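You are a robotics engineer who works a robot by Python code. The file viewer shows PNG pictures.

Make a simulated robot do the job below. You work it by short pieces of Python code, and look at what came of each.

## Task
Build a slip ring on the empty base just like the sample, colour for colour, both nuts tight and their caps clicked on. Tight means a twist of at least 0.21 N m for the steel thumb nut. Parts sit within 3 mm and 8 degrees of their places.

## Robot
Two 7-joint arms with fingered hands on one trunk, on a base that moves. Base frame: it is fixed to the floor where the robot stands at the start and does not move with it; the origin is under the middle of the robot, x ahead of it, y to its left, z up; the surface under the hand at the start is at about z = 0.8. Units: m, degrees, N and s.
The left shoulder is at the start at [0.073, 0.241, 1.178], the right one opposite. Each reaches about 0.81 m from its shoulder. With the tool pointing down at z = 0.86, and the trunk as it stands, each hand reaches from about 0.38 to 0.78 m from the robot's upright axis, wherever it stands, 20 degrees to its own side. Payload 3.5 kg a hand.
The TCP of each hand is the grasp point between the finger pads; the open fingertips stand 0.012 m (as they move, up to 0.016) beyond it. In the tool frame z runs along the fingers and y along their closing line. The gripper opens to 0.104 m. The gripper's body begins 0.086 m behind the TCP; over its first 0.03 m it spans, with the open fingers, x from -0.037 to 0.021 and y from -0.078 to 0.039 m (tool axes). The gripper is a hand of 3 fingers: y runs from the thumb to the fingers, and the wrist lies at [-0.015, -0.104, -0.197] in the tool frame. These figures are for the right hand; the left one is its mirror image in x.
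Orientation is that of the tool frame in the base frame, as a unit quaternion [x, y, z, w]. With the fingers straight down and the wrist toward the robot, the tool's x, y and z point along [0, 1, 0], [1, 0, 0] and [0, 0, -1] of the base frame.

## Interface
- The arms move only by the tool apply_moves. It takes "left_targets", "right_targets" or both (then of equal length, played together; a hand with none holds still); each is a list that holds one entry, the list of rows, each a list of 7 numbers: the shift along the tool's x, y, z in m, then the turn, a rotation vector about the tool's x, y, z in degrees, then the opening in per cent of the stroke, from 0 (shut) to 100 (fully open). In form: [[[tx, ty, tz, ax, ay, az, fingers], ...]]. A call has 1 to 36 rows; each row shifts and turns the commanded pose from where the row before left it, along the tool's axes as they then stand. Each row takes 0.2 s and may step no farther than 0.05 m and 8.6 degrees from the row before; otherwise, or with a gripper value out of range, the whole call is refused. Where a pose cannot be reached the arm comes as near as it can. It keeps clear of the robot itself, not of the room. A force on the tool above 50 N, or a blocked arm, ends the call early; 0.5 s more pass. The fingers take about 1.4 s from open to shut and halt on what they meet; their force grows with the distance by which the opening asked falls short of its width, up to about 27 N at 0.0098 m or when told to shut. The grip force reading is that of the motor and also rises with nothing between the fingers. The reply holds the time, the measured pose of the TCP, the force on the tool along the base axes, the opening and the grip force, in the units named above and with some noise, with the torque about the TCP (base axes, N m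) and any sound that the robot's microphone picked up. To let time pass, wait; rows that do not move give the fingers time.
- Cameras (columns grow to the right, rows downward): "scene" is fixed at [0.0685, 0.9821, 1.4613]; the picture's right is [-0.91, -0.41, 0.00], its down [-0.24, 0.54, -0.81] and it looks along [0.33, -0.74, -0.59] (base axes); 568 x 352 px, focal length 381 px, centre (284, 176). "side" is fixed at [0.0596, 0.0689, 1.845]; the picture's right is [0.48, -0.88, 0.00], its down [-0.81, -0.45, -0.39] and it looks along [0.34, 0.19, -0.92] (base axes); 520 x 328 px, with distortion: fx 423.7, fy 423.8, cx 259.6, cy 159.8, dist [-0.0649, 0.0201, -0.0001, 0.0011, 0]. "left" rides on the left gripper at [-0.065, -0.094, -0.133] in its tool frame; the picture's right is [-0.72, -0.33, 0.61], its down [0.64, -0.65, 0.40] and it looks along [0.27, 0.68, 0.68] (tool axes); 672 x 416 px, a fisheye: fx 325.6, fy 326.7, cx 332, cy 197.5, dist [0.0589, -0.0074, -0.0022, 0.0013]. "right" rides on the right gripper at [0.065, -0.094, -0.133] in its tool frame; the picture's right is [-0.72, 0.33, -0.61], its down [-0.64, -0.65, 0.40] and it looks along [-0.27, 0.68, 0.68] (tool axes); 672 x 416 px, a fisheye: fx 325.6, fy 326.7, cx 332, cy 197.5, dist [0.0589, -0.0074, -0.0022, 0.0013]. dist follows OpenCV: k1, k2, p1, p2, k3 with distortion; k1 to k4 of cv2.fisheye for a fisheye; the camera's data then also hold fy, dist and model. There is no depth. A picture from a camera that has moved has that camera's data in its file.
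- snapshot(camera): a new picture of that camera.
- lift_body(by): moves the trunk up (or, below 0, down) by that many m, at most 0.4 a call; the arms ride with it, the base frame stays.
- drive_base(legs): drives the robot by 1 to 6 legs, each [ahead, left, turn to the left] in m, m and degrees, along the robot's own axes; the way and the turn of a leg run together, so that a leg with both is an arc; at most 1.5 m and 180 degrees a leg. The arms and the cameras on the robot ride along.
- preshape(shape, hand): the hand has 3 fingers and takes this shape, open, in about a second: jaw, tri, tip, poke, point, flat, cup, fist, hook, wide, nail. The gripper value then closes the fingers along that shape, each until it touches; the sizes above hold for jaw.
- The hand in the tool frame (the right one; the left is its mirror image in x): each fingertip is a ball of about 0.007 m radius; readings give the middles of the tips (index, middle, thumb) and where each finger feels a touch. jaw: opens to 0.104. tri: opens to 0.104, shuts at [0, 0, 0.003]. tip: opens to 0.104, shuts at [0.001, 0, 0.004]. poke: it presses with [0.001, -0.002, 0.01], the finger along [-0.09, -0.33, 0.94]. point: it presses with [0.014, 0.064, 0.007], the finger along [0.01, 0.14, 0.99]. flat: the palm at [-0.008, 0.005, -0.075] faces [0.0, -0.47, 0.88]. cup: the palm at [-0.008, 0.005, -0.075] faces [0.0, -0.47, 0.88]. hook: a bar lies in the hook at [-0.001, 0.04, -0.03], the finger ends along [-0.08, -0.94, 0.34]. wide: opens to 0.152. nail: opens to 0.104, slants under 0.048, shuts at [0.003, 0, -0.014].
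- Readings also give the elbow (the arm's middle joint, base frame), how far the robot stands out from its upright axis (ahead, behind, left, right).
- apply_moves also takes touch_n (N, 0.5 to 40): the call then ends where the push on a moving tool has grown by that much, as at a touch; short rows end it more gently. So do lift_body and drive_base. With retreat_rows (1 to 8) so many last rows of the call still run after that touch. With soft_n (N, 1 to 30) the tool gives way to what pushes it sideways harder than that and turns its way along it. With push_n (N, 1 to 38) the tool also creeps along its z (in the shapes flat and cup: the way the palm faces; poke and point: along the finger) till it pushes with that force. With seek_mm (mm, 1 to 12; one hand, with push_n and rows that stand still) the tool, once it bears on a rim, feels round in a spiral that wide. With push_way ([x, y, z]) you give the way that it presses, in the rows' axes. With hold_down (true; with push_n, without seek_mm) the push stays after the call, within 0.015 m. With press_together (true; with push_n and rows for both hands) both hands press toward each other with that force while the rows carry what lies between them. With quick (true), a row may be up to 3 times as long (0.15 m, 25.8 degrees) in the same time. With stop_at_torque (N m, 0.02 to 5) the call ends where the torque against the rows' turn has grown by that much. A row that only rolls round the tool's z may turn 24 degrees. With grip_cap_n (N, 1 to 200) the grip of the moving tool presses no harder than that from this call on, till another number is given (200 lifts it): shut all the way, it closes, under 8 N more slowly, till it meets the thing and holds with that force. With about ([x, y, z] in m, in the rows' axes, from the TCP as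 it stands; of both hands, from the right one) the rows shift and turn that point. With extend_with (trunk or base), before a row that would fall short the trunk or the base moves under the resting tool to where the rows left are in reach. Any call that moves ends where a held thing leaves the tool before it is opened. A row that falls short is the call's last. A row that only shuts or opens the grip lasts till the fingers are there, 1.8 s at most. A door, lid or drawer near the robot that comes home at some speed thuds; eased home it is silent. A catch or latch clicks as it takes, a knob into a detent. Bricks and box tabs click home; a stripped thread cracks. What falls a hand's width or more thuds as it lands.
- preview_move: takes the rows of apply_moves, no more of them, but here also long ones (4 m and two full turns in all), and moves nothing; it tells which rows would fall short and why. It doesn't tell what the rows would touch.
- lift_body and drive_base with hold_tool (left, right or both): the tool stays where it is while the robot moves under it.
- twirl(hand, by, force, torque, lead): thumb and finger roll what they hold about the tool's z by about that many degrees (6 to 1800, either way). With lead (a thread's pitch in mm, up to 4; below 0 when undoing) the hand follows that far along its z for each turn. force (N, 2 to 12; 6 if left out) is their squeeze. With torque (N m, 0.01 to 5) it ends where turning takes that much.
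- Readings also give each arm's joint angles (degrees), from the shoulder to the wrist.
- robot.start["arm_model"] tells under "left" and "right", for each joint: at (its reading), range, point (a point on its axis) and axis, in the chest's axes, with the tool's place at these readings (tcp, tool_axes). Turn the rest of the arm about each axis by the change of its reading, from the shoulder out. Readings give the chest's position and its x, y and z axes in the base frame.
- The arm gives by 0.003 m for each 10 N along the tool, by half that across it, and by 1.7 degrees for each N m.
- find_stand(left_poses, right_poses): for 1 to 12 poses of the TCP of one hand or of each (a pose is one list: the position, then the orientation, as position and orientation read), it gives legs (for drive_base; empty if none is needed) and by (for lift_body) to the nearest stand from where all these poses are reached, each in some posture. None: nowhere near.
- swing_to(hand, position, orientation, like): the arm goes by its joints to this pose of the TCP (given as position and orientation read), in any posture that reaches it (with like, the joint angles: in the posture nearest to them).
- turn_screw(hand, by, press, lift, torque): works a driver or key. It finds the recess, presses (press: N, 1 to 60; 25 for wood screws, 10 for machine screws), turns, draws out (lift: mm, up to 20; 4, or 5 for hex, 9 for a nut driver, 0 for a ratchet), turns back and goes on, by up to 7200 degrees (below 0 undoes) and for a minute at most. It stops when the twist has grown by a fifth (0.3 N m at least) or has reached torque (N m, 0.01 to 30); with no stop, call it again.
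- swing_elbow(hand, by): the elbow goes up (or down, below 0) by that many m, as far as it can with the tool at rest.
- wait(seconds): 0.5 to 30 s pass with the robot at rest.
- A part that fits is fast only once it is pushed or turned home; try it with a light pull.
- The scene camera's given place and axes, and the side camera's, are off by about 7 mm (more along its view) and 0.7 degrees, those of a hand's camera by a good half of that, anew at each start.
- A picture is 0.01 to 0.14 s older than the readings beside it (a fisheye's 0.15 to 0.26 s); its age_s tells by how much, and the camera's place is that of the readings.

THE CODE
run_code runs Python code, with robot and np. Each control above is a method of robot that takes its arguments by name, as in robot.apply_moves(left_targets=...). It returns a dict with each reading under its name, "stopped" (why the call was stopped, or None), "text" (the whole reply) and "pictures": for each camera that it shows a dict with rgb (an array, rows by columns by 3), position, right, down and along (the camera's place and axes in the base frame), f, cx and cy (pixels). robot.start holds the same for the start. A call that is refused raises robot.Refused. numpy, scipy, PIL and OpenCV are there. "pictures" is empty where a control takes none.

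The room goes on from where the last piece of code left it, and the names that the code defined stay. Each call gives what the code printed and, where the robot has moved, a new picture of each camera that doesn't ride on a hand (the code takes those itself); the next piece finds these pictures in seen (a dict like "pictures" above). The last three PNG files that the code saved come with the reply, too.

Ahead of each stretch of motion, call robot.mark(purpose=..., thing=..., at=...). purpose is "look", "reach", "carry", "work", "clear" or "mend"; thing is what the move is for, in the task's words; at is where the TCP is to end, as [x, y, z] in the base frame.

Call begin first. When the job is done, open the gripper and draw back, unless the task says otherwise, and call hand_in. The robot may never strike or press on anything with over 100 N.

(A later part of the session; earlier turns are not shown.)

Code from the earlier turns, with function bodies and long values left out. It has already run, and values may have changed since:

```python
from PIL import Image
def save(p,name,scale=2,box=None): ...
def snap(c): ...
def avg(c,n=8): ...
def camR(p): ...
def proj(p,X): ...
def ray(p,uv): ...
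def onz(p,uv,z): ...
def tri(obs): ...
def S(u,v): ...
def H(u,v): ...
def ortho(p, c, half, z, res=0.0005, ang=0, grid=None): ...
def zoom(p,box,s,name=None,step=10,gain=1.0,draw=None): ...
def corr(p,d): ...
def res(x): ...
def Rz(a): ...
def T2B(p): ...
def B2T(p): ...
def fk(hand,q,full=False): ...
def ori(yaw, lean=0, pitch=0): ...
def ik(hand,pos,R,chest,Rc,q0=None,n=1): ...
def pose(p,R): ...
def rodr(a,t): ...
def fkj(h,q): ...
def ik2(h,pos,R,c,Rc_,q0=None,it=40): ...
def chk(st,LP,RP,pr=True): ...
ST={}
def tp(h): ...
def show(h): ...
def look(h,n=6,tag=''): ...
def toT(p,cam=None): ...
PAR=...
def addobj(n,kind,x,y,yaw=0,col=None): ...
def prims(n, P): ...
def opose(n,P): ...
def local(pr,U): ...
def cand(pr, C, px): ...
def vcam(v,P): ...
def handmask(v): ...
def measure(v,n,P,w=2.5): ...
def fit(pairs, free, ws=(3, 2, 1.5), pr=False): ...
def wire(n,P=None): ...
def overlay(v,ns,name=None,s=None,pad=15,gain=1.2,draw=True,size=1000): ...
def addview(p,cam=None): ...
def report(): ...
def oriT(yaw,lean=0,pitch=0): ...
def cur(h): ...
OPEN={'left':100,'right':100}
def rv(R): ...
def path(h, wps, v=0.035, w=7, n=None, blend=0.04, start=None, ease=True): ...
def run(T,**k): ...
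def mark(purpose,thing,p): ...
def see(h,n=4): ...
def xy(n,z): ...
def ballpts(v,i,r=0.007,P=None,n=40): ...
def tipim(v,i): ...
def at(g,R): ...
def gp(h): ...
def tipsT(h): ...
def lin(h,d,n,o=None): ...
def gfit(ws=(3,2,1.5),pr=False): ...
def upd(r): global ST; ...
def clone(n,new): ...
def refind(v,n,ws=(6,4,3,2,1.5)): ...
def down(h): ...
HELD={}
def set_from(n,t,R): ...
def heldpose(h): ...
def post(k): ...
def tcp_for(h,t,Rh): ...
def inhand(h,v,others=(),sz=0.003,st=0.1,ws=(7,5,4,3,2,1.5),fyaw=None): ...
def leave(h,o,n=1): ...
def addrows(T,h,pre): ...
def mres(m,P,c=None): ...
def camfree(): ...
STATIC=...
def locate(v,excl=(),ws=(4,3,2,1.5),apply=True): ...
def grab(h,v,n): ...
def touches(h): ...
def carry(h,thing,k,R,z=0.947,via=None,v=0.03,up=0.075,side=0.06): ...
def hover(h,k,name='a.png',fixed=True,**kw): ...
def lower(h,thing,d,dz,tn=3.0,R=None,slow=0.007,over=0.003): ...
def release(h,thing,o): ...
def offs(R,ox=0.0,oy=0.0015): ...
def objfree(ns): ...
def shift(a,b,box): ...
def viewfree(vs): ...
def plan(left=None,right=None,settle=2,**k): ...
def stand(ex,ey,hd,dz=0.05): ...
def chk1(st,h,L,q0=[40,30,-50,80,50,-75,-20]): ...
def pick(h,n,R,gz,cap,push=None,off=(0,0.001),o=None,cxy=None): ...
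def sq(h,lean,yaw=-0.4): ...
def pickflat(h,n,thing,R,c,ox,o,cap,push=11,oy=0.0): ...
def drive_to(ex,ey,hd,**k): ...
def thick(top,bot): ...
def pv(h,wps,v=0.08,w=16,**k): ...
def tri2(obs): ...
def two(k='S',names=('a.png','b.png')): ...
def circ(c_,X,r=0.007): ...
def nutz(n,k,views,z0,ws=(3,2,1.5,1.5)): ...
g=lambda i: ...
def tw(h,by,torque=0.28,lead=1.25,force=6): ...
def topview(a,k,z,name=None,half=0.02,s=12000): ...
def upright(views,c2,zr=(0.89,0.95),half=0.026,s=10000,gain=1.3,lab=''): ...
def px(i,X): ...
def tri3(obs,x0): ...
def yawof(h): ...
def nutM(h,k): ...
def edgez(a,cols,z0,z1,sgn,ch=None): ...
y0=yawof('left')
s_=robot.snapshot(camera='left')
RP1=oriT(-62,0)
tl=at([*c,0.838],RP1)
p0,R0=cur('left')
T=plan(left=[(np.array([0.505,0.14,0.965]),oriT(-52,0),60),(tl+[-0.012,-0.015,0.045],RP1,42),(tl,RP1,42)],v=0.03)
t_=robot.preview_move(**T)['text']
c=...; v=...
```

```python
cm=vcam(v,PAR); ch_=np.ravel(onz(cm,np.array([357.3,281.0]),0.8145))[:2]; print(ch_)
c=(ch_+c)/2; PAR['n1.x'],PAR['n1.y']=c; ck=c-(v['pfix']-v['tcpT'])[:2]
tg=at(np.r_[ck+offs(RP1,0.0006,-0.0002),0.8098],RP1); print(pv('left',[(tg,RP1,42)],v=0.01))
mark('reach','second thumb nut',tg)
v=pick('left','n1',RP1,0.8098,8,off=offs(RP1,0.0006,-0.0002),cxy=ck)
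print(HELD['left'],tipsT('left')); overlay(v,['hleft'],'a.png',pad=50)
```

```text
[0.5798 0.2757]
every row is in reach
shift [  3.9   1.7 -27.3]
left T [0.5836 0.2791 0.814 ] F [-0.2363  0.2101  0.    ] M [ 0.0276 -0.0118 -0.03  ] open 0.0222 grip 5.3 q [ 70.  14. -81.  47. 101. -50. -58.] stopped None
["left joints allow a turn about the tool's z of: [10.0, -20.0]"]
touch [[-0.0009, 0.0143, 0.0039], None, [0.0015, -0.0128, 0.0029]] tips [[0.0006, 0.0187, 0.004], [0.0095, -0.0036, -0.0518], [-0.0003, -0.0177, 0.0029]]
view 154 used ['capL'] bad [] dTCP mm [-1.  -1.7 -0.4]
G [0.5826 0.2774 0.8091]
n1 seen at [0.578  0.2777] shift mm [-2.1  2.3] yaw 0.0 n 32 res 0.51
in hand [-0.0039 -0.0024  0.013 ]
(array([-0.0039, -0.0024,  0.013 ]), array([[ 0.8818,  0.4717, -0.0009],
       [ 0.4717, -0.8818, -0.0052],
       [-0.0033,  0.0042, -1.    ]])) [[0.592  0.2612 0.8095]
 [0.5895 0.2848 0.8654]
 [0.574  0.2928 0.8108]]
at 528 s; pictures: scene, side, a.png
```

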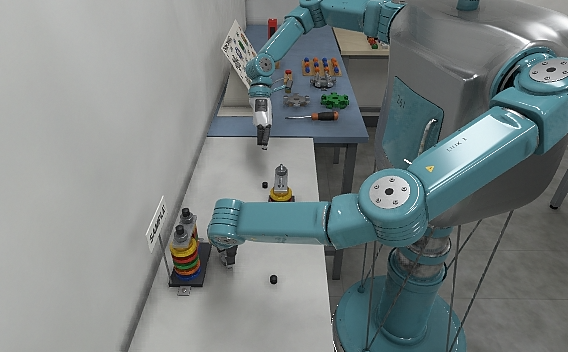

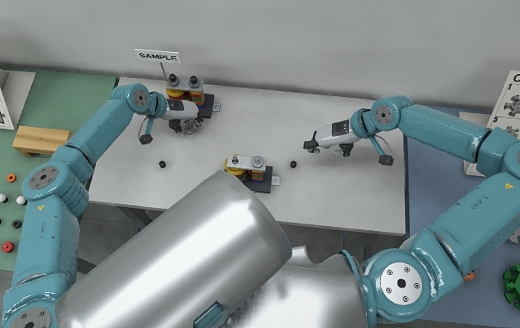

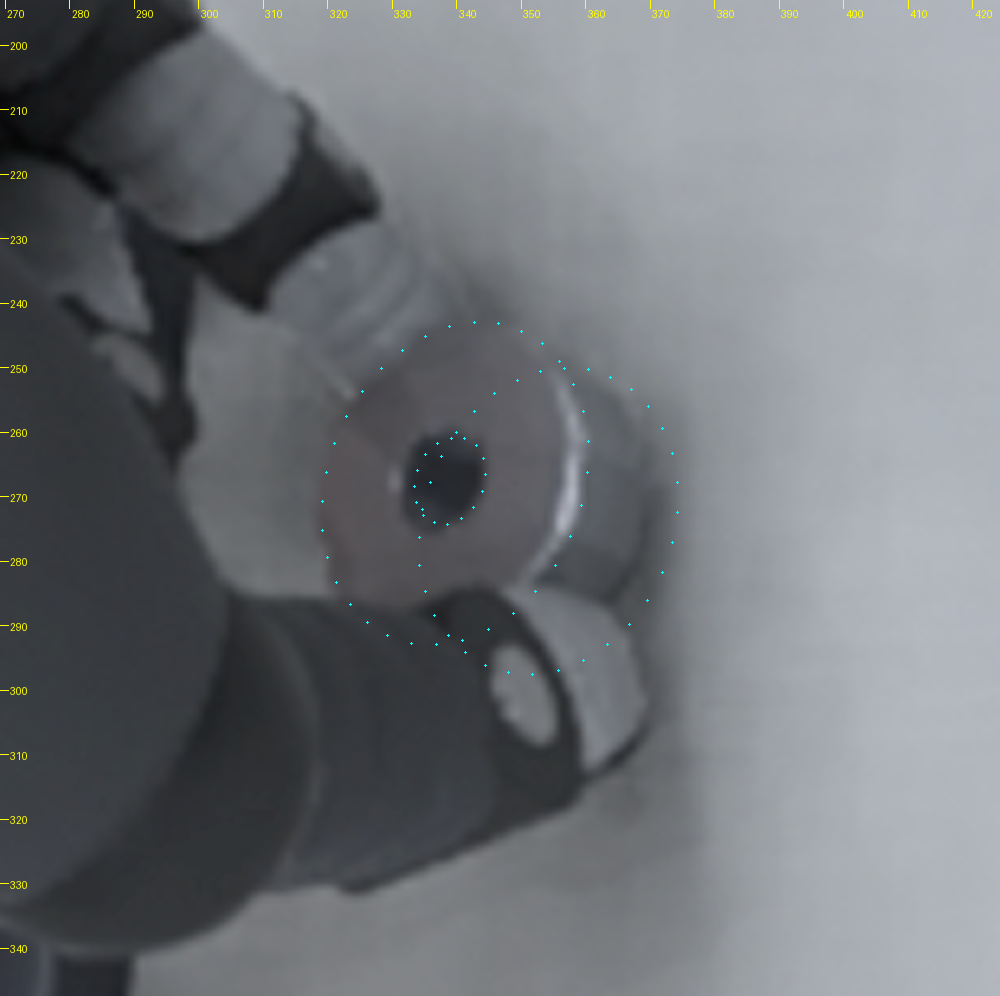

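```python
RN=oriT(-10,0); p0,R0=cur('left'); HELD['left']=(np.array([-0.003,-0.0017,0.0132]),HELD['left'][1])
tgt=tcp_for('left',[*post('R'),0.945],RN); print(tgt)
wps=[(p0+[-0.004,-0.002,0.03],None,0),(np.array([0.53,0.215,0.925]),oriT(-42,0),0),(tgt+[0.02,0.025,0.014],oriT(-15,0),0),(tgt,RN,0)]
T=plan(left=wps,v=0.028); T['left_targets'][0].insert(0,[0]*7); t_=robot.preview_move(**T)['text']; print(len(T['left_targets'][0]),t_)
if 'fall short' not in t_:
    mark('carry','second thumb nut',tgt); run(T); touches('left')
    v,vr=two('R'); t,Rr=inhand('left',v,[vr],sz=0.002,st=0.05); print(((post('R')-t[:2])*1000).round(1),HELD['left'][0], t+Rr@[0,0,PAR['nH']])
```

```text
[0.4609 0.1333 0.9582]
16 every row is in reach
left fingertips at the last pose, as now bent (base frame): [[0.389, 0.31, 0.954], [0.365, 0.313, 1.009], [0.353, 0.301, 0.955]]
left T [0.4599 0.1331 0.9588] F [ 0.5121  1.1949 -0.1   ] M [-0.0223 -0.0013 -0.03  ] open 0.022 grip 6.3 q [ 84.  14. -92. 114.  41. -81.  78.] stopped None
["left joints allow a turn about the tool's z of: [190.0, -120.0]"]
touch [[-0.0012, 0.0138, 0.0036], None, [0.0008, -0.0127, 0.0031]] tips [[-0.0002, 0.0178, 0.0042], [0.0095, -0.0029, -0.0582], [-0.0003, -0.0177, 0.0029]]
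view 155 used ['base', 'capR'] bad [] dTCP mm [ 0.3 -0.7  0.1]
view 156 used ['base', 'capR'] bad [] dTCP mm [-0.3  1.   0.5]
held [0.4575 0.1322 0.9461] tilt/yaw [ 1.8 -0.9 51.5] sd [0.4, 0.3, 0.3, 21.6, 25.7] [(32, 0.2), (25, 0.24)]
[ 1.2 -1.6] [-0.0006 -0.0026  0.0128] [0.4573 0.1318 0.9595]
at 532 s; pictures: scene, side, b.png, a.png
```

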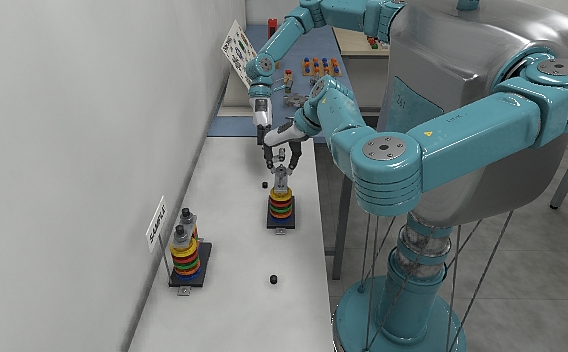

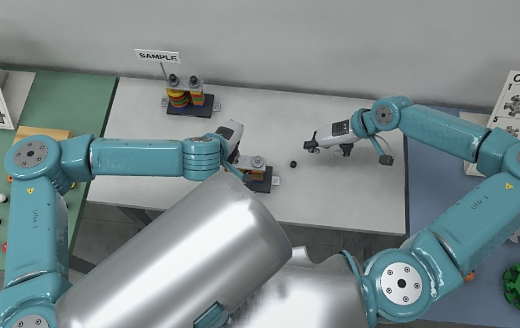

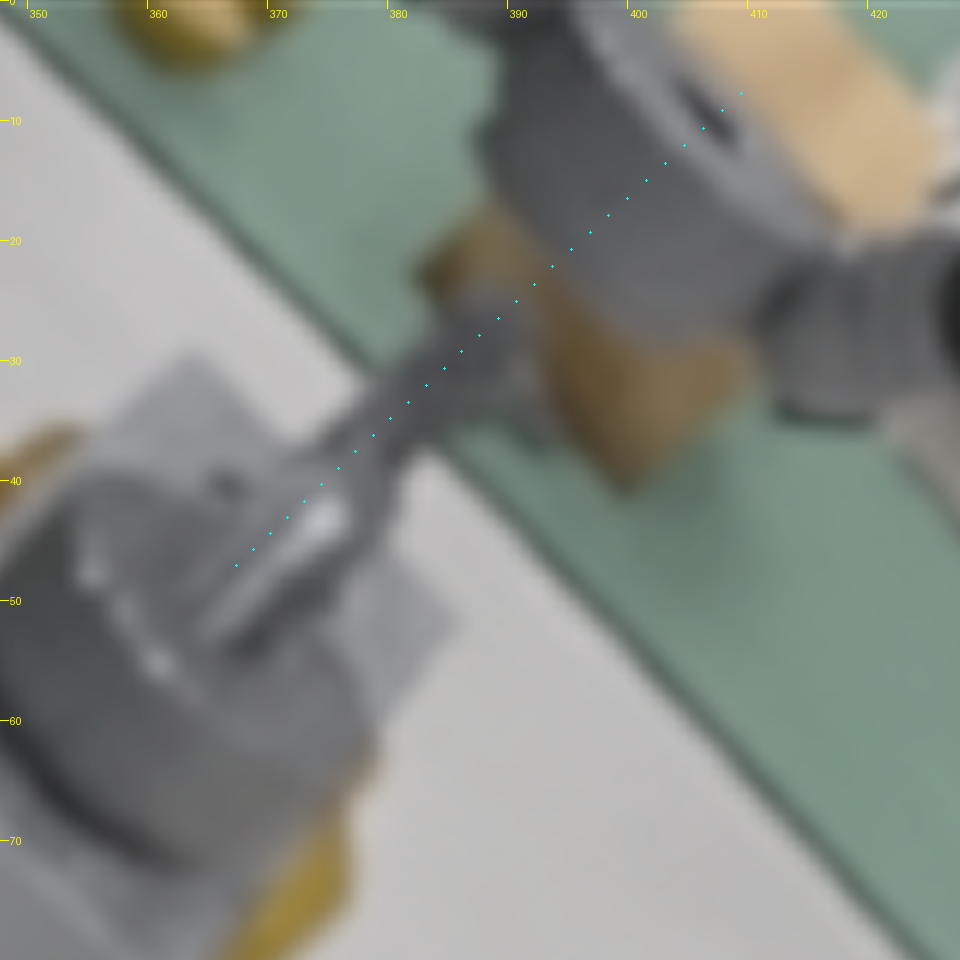

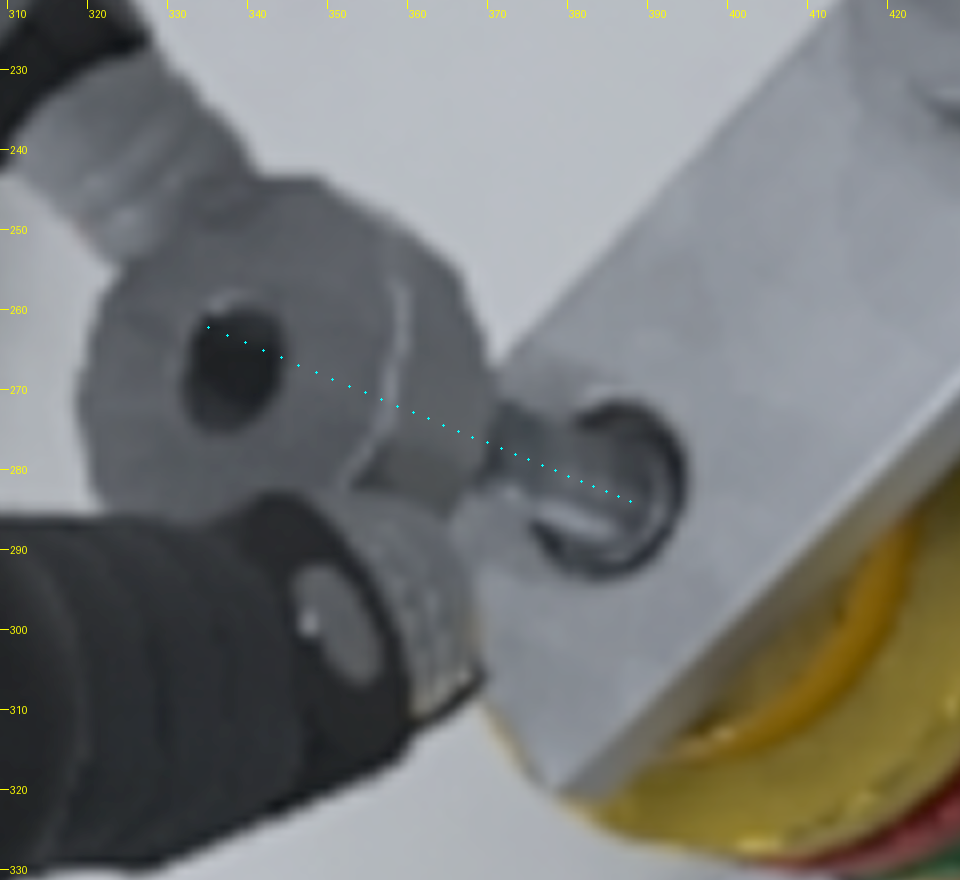

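```python
ht=tri2([(v,(338.0,267.2)),(vr,(406.6,9.6))]); print(ht)
d=post('R')+np.array([-0.0004,0.0002])-(ht[0][:2]+t[:2])/2; print(d*1000)
p0,R0=cur('left'); mark('carry','second thumb nut',p0+np.r_[d,-0.030])
rows=lin('left',[*d,-0.002],1)+lin('left',[0,0,-0.003],1)+lin('left',[0,0,-0.009],5)+lin('left',[0,0,-0.012],3)+lin('left',[0,0,-0.008],4)
run({'left_targets':[rows]},touch_n=3); touches('left'); print('nut at',heldpose('left')[0])
v,vr=two('R'); print(v['Rfix'].T@(np.r_[post('R'),0.925]-v['pfix'])); nutz('n1','R',[v,vr],0.916)
```

```text
(array([0.4581, 0.1323, 0.9594]), array([-0.1275, -0.0935, -0.2661, -0.0295]))
[ 0.5581 -1.4185]
left T [0.4608 0.1331 0.9303] F [-0.2232 -0.0131  1.2   ] M [-0.0013  0.0223 -0.01  ] open 0.0212 grip 5.3 q [ 81.  14. -95. 112.  37. -79.  78.] stopped stopped in row 14 (left hand): the force on the tool changed by as much as was asked; the commanded pose now lies on the row's line, as far along as the tool got
["left joints allow a turn about the tool's z of: [180.0, -120.0]", "stopped in row 14 (left hand): the force on the tool changed by as much as was asked; the commanded pose now lies on the row's line, as far along as the tool got"]
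touch [[-0.0011, 0.0124, 0.004], None, [0.0011, -0.0131, 0.003]] tips [[-0.0009, 0.0188, 0.0037], [0.0078, -0.0038, -0.0559], [-0.0002, -0.0194, 0.0033]]
nut at [0.4581 0.133  0.9175]
view 157 used ['base', 'capR'] bad [] dTCP mm [-1.2 -0.8 -0.3]
view 158 used ['base', 'capR'] bad [] dTCP mm [-0.4  0.9  0.4]
[-0.0018 -0.0006  0.005 ]
n1 [0.4583 0.1304 0.9165] [(35, 0.55), (35, 0.7)]
at 535 s; pictures: scene, side, b.png, a.png
```

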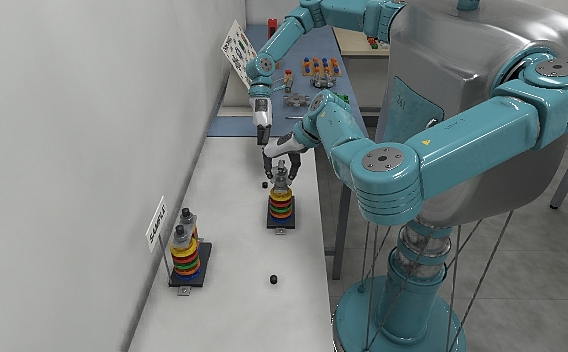

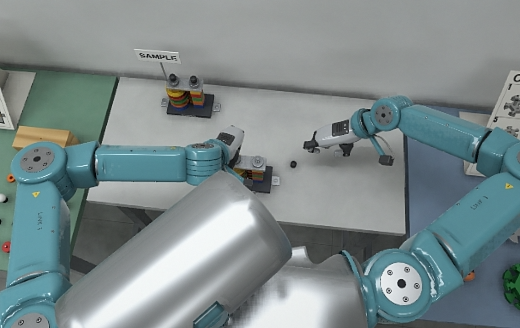

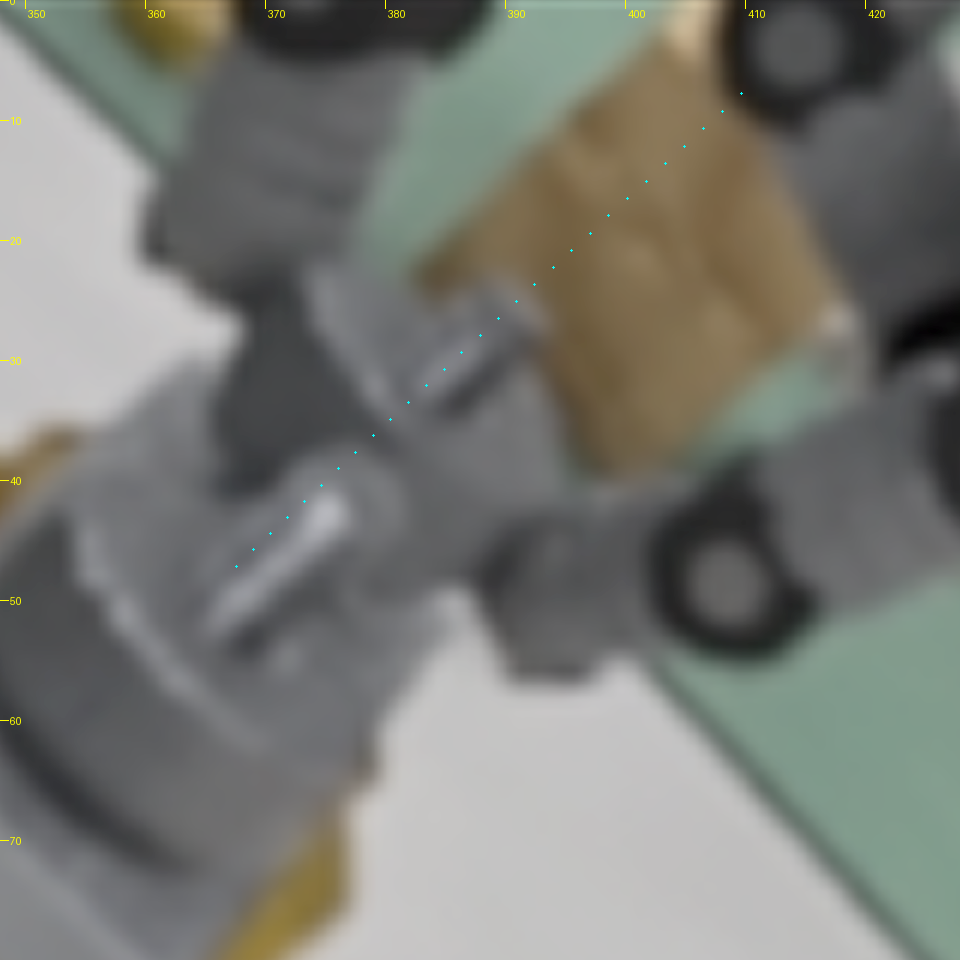

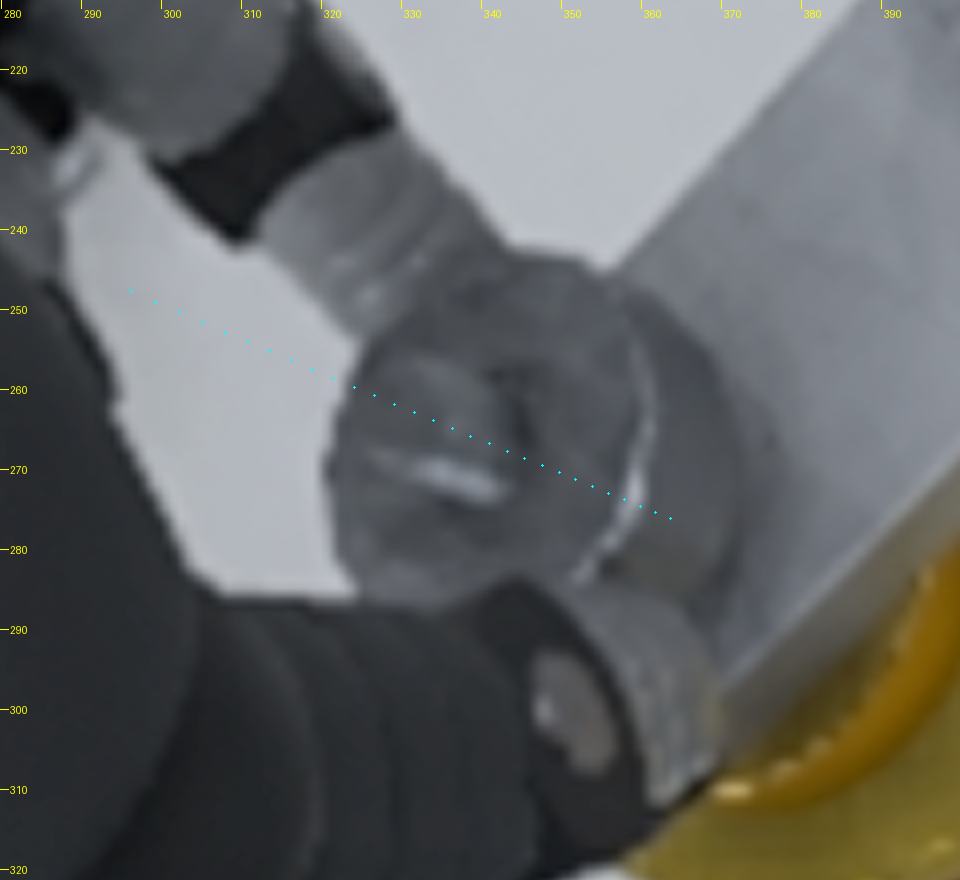

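```python
def tw(h,by,lead=1.4,force=6):
    r=robot.twirl(hand=h,by=by,force=force,lead=lead); upd(r); show(h)
    print([l for l in r['text'].split('\n') if not l.startswith(('left_','right_','chest','robot x','stands','trunk'))]); OPEN[h]=float(ST[h+'_opening'])/0.104*100; return r
mark('work','second thumb nut',cur('left')[0]+[0,0,-0.006])
r=tw('left',900); v,vr=two('R'); print(v['Rfix'].T@(np.r_[post('R'),0.92]-v['pfix']),tipsT('left')); nutz('n1','R',[v,vr],0.913)
```

```text
left T [0.4619 0.1342 0.9259] F [-0.5252 -0.2101 -0.3   ] M [ 0.0105 -0.0263  0.04  ] open 0.0299 grip 0.2 q [ 80.  14. -95. 112.  36. -78.  78.] stopped None
['time_s: 582.5', 'fingers rolled: 898.0', 'strokes: 24']
view 159 used ['base', 'capR'] bad [] dTCP mm [-0.8  0.3 -0.1]
view 160 used ['base', 'capR'] bad [] dTCP mm [-0.5  1.   0.4]
[-0.0042 -0.0016  0.0058] [[0.4837 0.1292 0.9219]
 [0.4596 0.1427 0.9745]
 [0.4385 0.139  0.9231]]
n1 [0.4589 0.1307 0.9123] [(40, 0.56), (37, 0.54)]
at 583 s; pictures: scene, side, b.png, a.png
```

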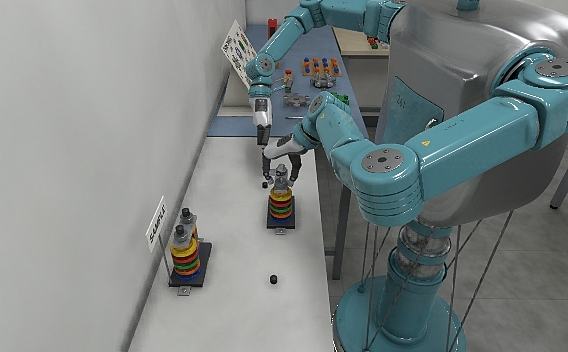

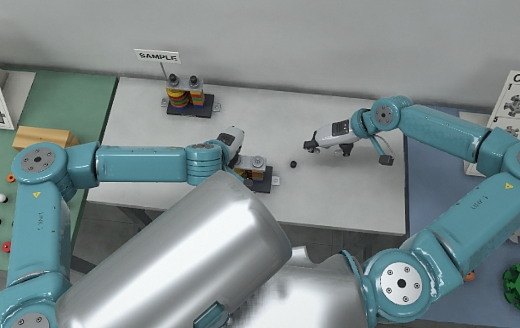

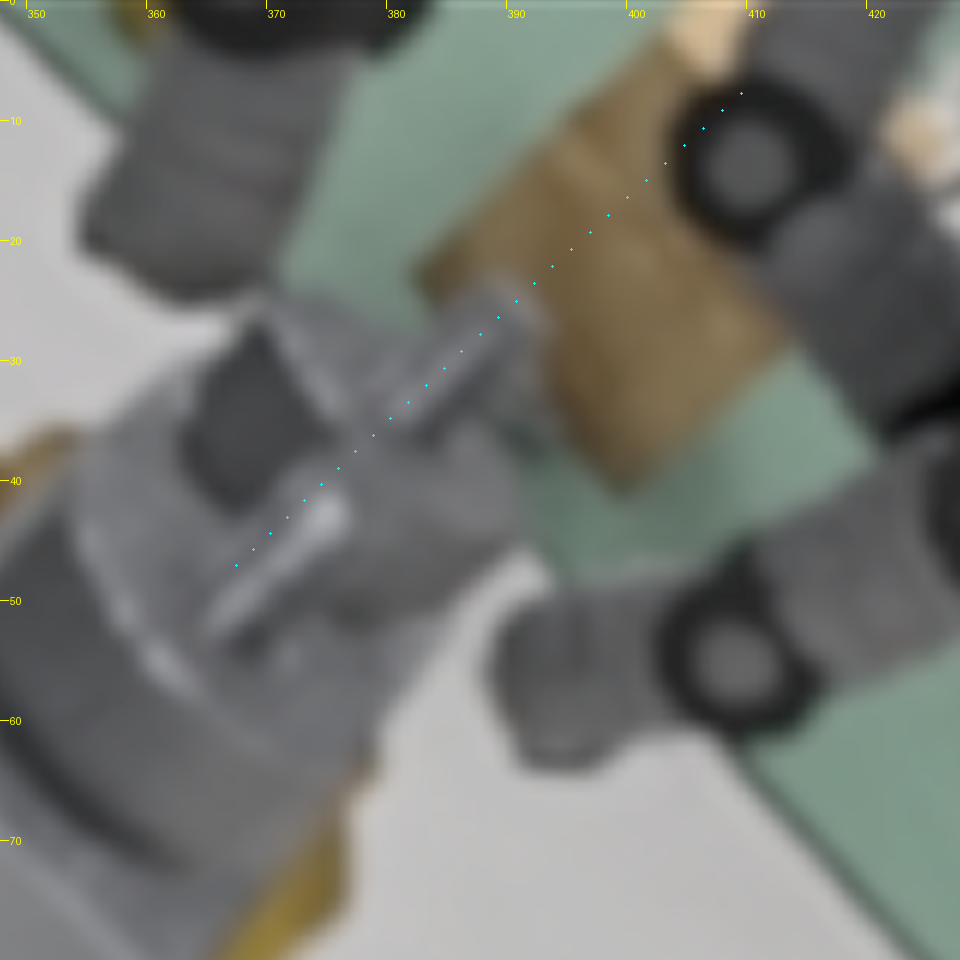

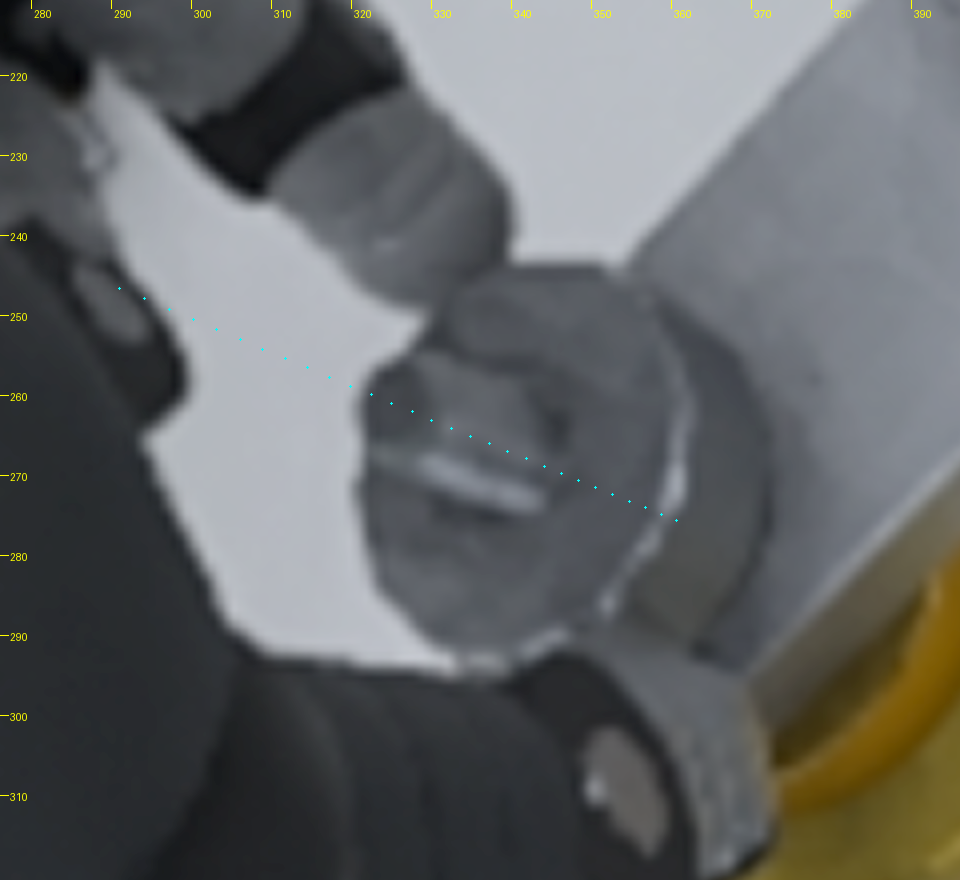

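```python
mark('work','second thumb nut',np.r_[post('R'),0.923])
run({'left_targets':[[[-0.003,-0.001,0.0012,0,0,0,29]]]}); p0,R0=cur('left'); print(R0.T@(np.r_[post('R'),0.92]-p0))
r=tw('left',450,lead=1.4); v,vr=two('R'); print(v['Rfix'].T@(np.r_[post('R'),0.92]-v['pfix']),tipsT('left')); nutz('n1','R',[v,vr],0.911)
```

```text
left T [0.4594 0.1307 0.9245] F [ 0.0919 -0.0394 -0.6   ] M [0.0131 0.0053 0.02  ] open 0.0283 grip 0.1 q [ 80.  13. -95. 112.  36. -79.  78.] stopped None
["left joints allow a turn about the tool's z of: [170.0, -120.0]"]
[-0.0002 -0.0007  0.0045]
left T [0.4588 0.1289 0.9223] F [ 0.302  -1.3262 -0.6   ] M [ 0.0171  0.0144 -0.03  ] open 0.0337 grip 0.0 q [ 76.  20. -86. 100.  72. -54.  -2.] stopped None
['time_s: 616.1', 'fingers rolled: 450.0', 'strokes: 11']
view 161 used ['base'] bad [] dTCP mm [-0.7 -1.7  0.5]
view 162 used ['base', 'capR'] bad [] dTCP mm [-0.4  1.   0.4]
[ 0.0021 -0.0029  0.0028] [[0.467  0.1056 0.9189]
 [0.4647 0.1347 0.9694]
 [0.4475 0.1499 0.92  ]]
n1 [0.4587 0.1314 0.9113] [(21, 0.34), (33, 0.57)]
at 616 s; pictures: scene, side, b.png, a.png
```

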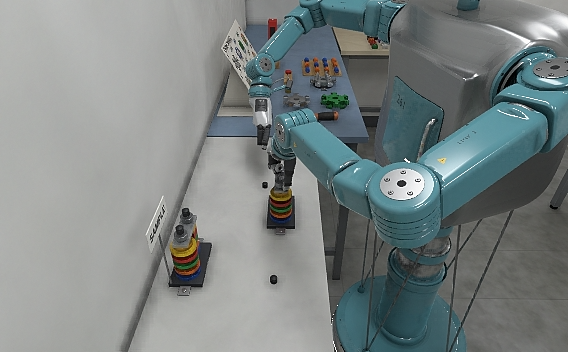

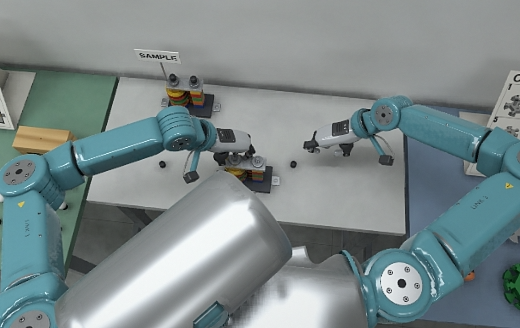

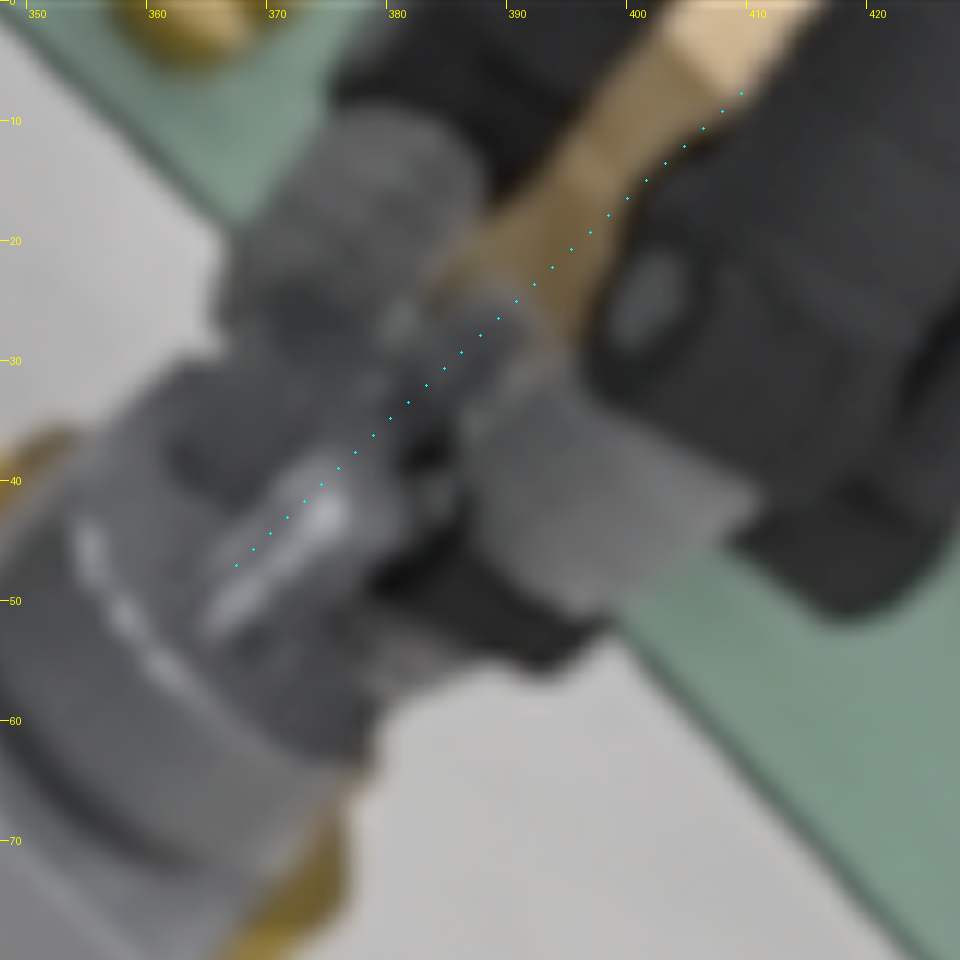

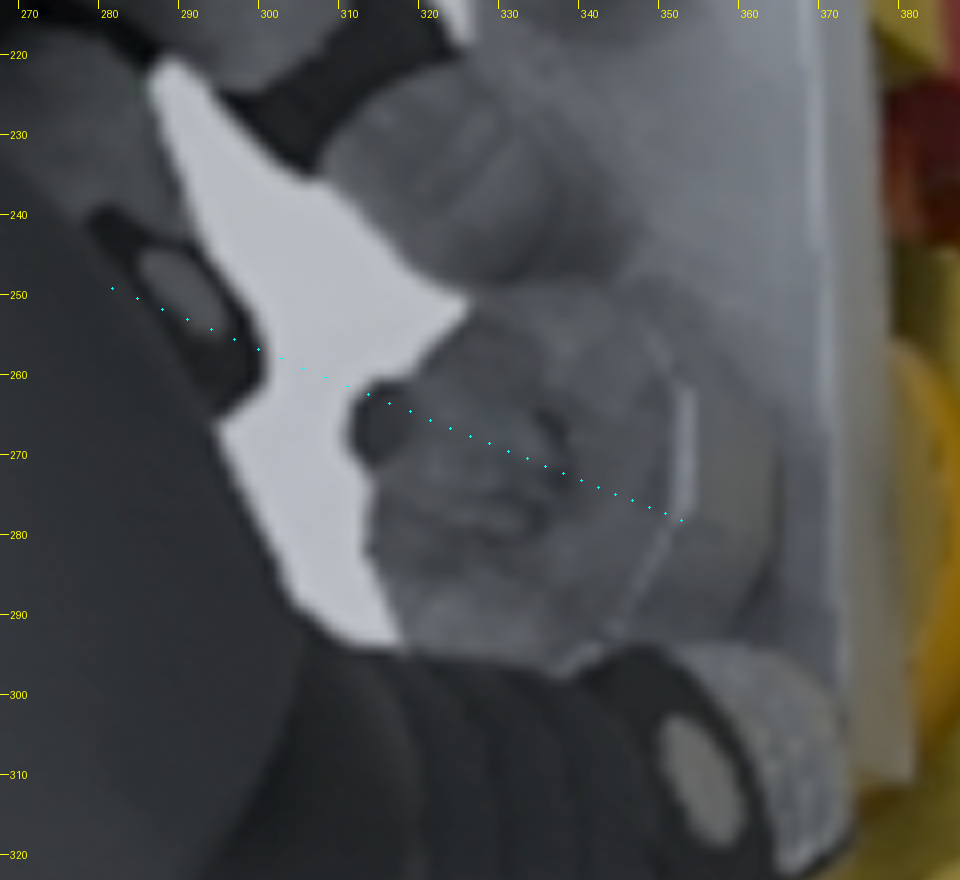

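```python
RN=oriT(10,0); p0,R0=cur('left'); cR=post('R')+[0.0003,0.0003]; top=np.r_[cR,0.953]; mark('reach','second thumb nut',np.r_[cR,0.9228])
T=plan(left=[(np.r_[cR,0.939],oriT(-62,0),34),(top,RN,60)],v=0.012,w=8,blend=0.006,settle=0); run(T,grip_cap_n=200)
upd(robot.preshape(shape='tri',hand='left')); OPEN['left']=100
T=plan(left=[(np.r_[cR,0.947],RN,37),(np.r_[cR,0.936],RN,36)],n=6,blend=0.003); run(T); touches('left')
v,vr=two('R'); e=v['Rfix'].T@(np.r_[post('R'),0.919]-v['pfix']); print(e,tipsT('left')); nutz('n1','R',[v,vr],0.911)
Image.fromarray(topview(v,'R',0.924)).save('c.png')
```

```text
left T [0.4608 0.1329 0.9539] F [-0.499   0.1051 -0.4   ] M [-0.0013  0.0223  0.    ] open 0.0638 grip 0.0 q [  71.    6.  -82.  111.   29. -103.   86.] stopped None
["left joints allow a turn about the tool's z of: [210.0, -90.0]"]
left T [0.4583 0.1313 0.9348] F [-0.4333 -0.2495  0.    ] M [ 0.021   0.0236 -0.01  ] open 0.0389 grip 0.1 q [  69.    6.  -84.  110.   27. -102.   87.] stopped None
["left joints allow a turn about the tool's z of: [200.0, -90.0]"]
touch None tips [[-0.0091, 0.0259, 0.0039], [0.0077, 0.0254, 0.004], [0.0003, -0.0264, 0.003]]
view 163 used ['base', 'capL', 'capR'] bad [] dTCP mm [-0.8  0.6 -0.1]
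view 164 used ['base', 'capR'] bad [] dTCP mm [-0.4  1.   0.4]
[-0.0016  0.0009  0.0157] [[0.4846 0.1277 0.9308]
 [0.4811 0.1441 0.9309]
 [0.4315 0.1275 0.9315]]
n1 [0.4589 0.1308 0.9109] [(41, 0.38), (38, 0.45)]
at 622 s; pictures: scene, side, b.png, a.png, c.png
```

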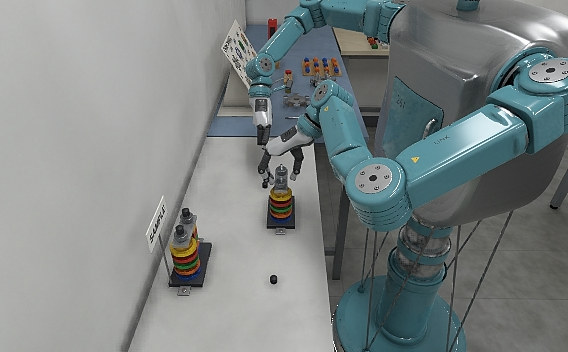

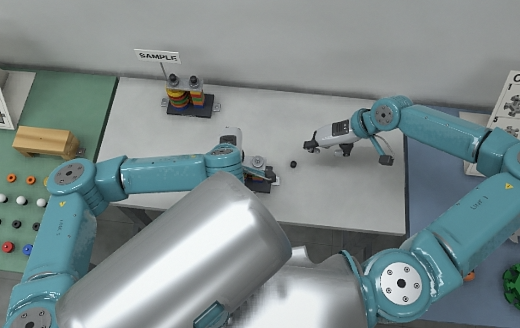

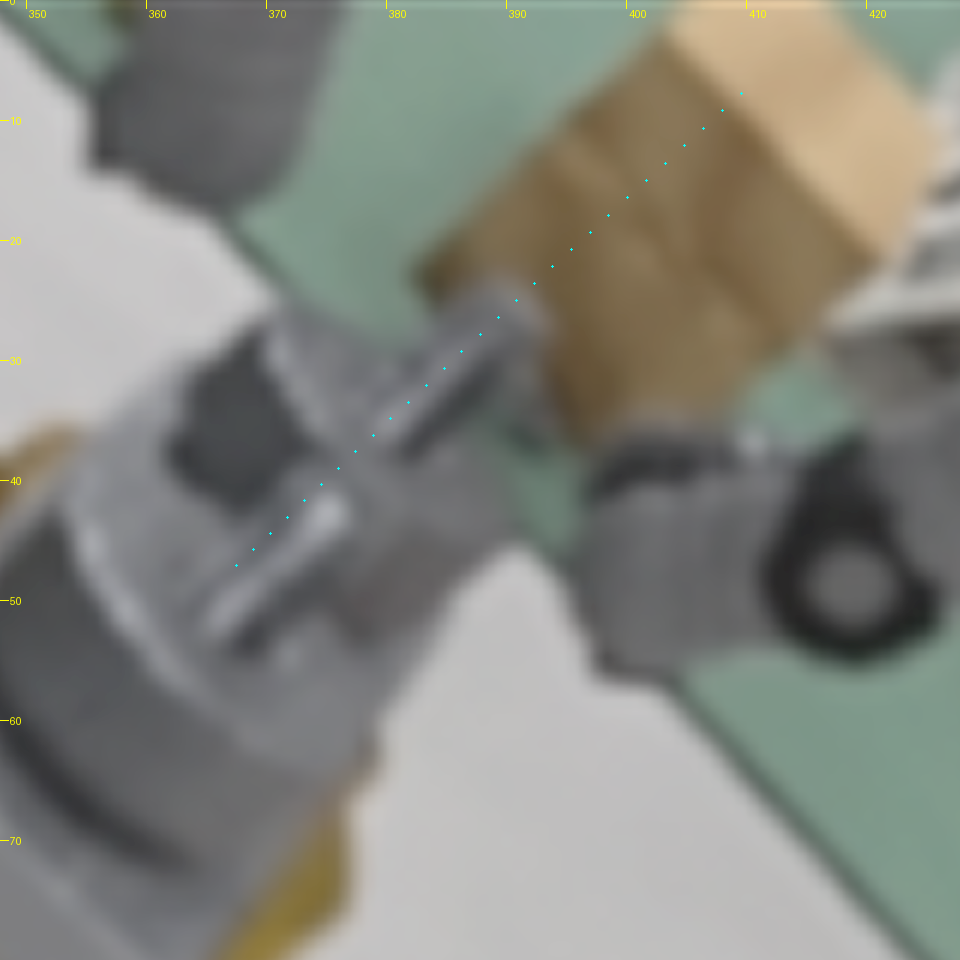

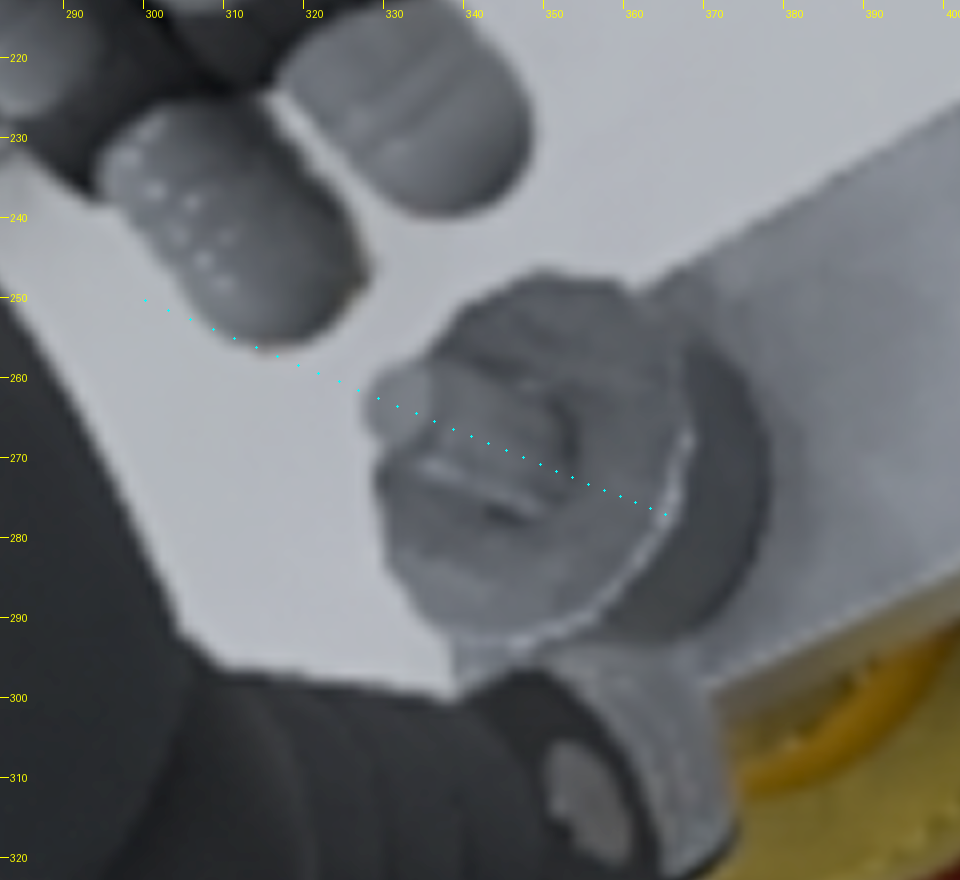

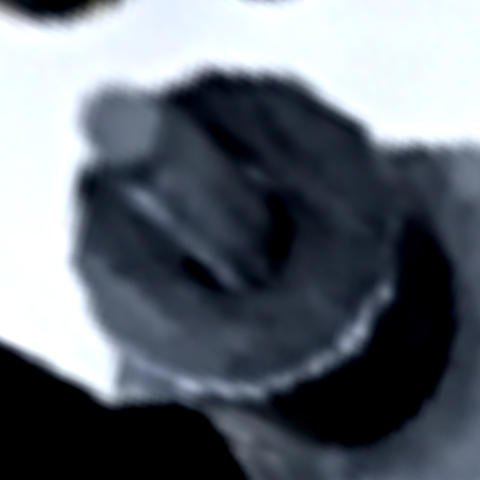

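```python
mark('work','second thumb nut',np.r_[cR,0.9225])
run({'left_targets':[[[-0.0002,0.0002,0.006,0,0,0,35],[-0.0001,0.0001,0.0062,0,0,0,33],[0,0,0,0,0,0,33]]]})
va=see('left',4); va['skip']={'base':(1,2,3,4)}; locate(va); e=va['Rfix'].T@(np.r_[post('R'),0.919]-va['pfix']); print(e)
fix=[[float(e[0]+0.0008),float(e[1]-0.0006),0,0,0,0,33]] if (abs(e[0]+0.0008)>0.001 or abs(e[1]-0.0006)>0.0013) else []
if fix: run({'left_targets':[fix]})
y0=yawof('left')
run({'left_targets':[[[0]*7]+[[0,0,0,0,0,8,0]]*5]},stop_at_torque=0.28); touches('left'); print('turned',y0-yawof('left'),'M',nutM('left','R'))
p0,R0=cur('left'); print(R0.T@(np.r_[post('R'),0.919]-p0))
```

```text
left T [0.4591 0.1306 0.923 ] F [0.7353 0.4464 0.4   ] M [ 0.0184 -0.0079 -0.02  ] open 0.0339 grip 0.0 q [  68.    6.  -85.  109.   26. -100.   87.] stopped None
["left joints allow a turn about the tool's z of: [200.0, -100.0]"]
view 165 used ['base', 'capL', 'capR'] bad [] dTCP mm [-1.   0.7 -0.2]
[-0.0008  0.0005  0.0038]
left T [0.4599 0.133  0.923 ] F [3.0334 7.0773 0.9   ] M [0.0171 0.0144 0.28  ] open 0.0173 grip 27.2 q [ 73.  19. -87. 111.  39. -69.  51.] stopped None
["left joints allow a turn about the tool's z of: [160.0, -140.0]"]
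touch [[-0.0055, 0.0142, 0.0033], [0.0076, 0.013, 0.0033], [-0.0036, -0.0118, 0.0029]] tips [[-0.009, 0.0169, 0.0039], [0.0097, 0.0149, 0.0029], [-0.0039, -0.0153, 0.0022]]
turned 39.73992502897772 M 0.2801569612863698
[-0.0026  0.0001  0.004 ]
at 626 s; pictures: scene, side
```

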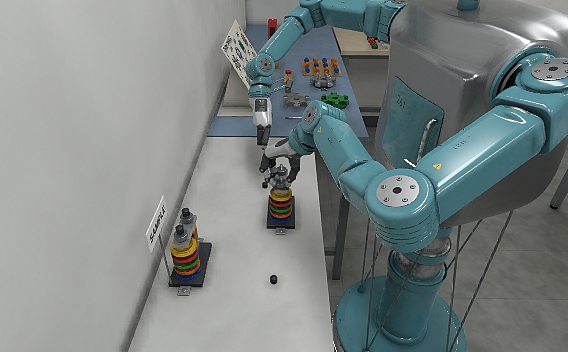

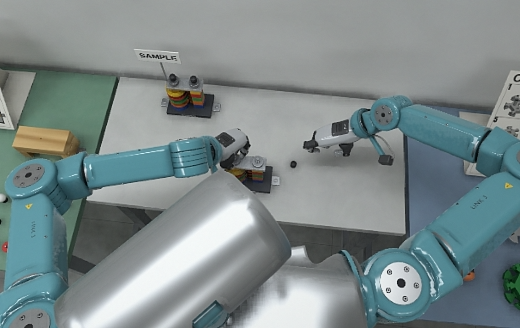

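```python
r=robot.wait(seconds=0.5); upd(r); show('left'); print(nutM('left','R'))
```

```text
left T [0.4597 0.1328 0.923 ] F [ 1.7859  5.436  -0.5   ] M [-0.0171 -0.0144  0.27  ] open 0.0172 grip 26.6 q [ 73.  19. -87. 111.  39. -69.  51.] stopped None
0.2730845860455855
at 626 s; pictures: scene, side
```

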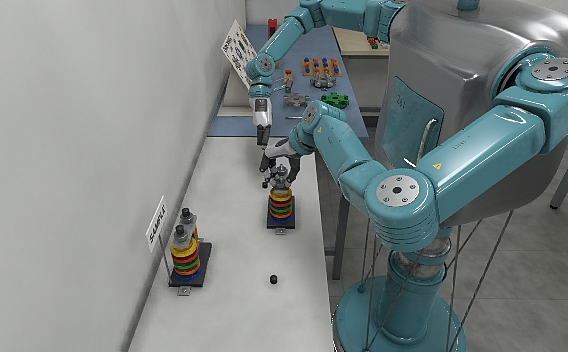

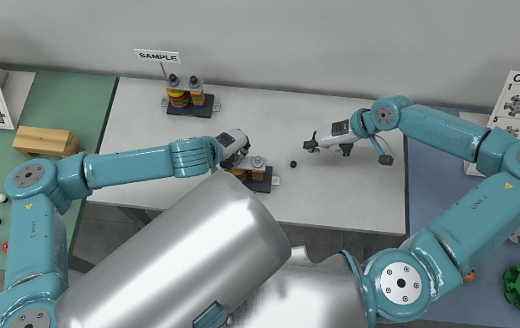

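```python
p0,R0=cur('left'); mark('clear','second thumb nut',p0+[0,0,0.035])
run({'left_targets':[[[0,0,0,0,0,0,36]]+lin('left',[0,0.003,0.035],3,38)]},grip_cap_n=8)
RC=oriT(-25,0); c=np.array([0.472,0.3318]); tl=at([*c,0.836],RC); mark('reach','cap',tl)
upd(robot.preshape(shape='tip',hand='left')); OPEN['left']=100
T=plan(left=[(np.array([0.463,0.21,0.955]),RC,60),(tl+[-0.002,-0.012,0.04],RC,30),(tl,RC,30)],v=0.03); t_=robot.preview_move(**T)['text']; print(len(T['left_targets'][0]),t_)
if 'fall short' not in t_:
    run(T); v=see('left',6); locate(v,['capL']); c,_=refind(v,'capL'); overlay(v,['tmp'],'a.png',pad=50); print(tipsT('left'),cur('left')[0])
    vr=see('right',8); locate(vr); nutz('n1','R',[vr],0.911); zoom(vr,(320,0,420,100),10,'b.png',gain=1.2)
```

```text
left T [0.4594 0.1352 0.9586] F [-0.0919 -0.7222 -0.3   ] M [-0.0158  0.0394  0.01  ] open 0.0388 grip 0.1 q [ 76.  19. -84. 114.  44. -73.  50.] stopped None
["left joints allow a turn about the tool's z of: [170.0, -140.0]"]
13 every row is in reach
left fingertips at the last pose, as now bent (base frame): [[0.361, 0.487, 0.838], [0.299, 0.498, 0.886], [0.244, 0.491, 0.838]]
left T [0.471  0.3298 0.8399] F [0.1182 0.2757 0.5   ] M [ 0.0105 -0.0263 -0.05  ] open 0.0318 grip 0.1 q [ 66.  46. -87. 105.  45. -44.  32.] stopped None
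["left joints allow a turn about the tool's z of: [170.0, -160.0]"]
view 166 used [] bad [] dTCP mm [-0.  0. -0.]
capL seen at [0.4729 0.3314] shift mm [ 0.8 -0.4] yaw 0.0 n 27 res 0.20
[[0.4915 0.3208 0.8363]
 [0.4717 0.34   0.8866]
 [0.4507 0.339  0.8367]] [0.471  0.3298 0.8399]
view 167 used ['base', 'capR'] bad [] dTCP mm [-0.5  1.   0.5]
n1 [0.4588 0.1307 0.9112] [(43, 0.4)]
at 633 s; pictures: scene, side, a.png, b.png
```

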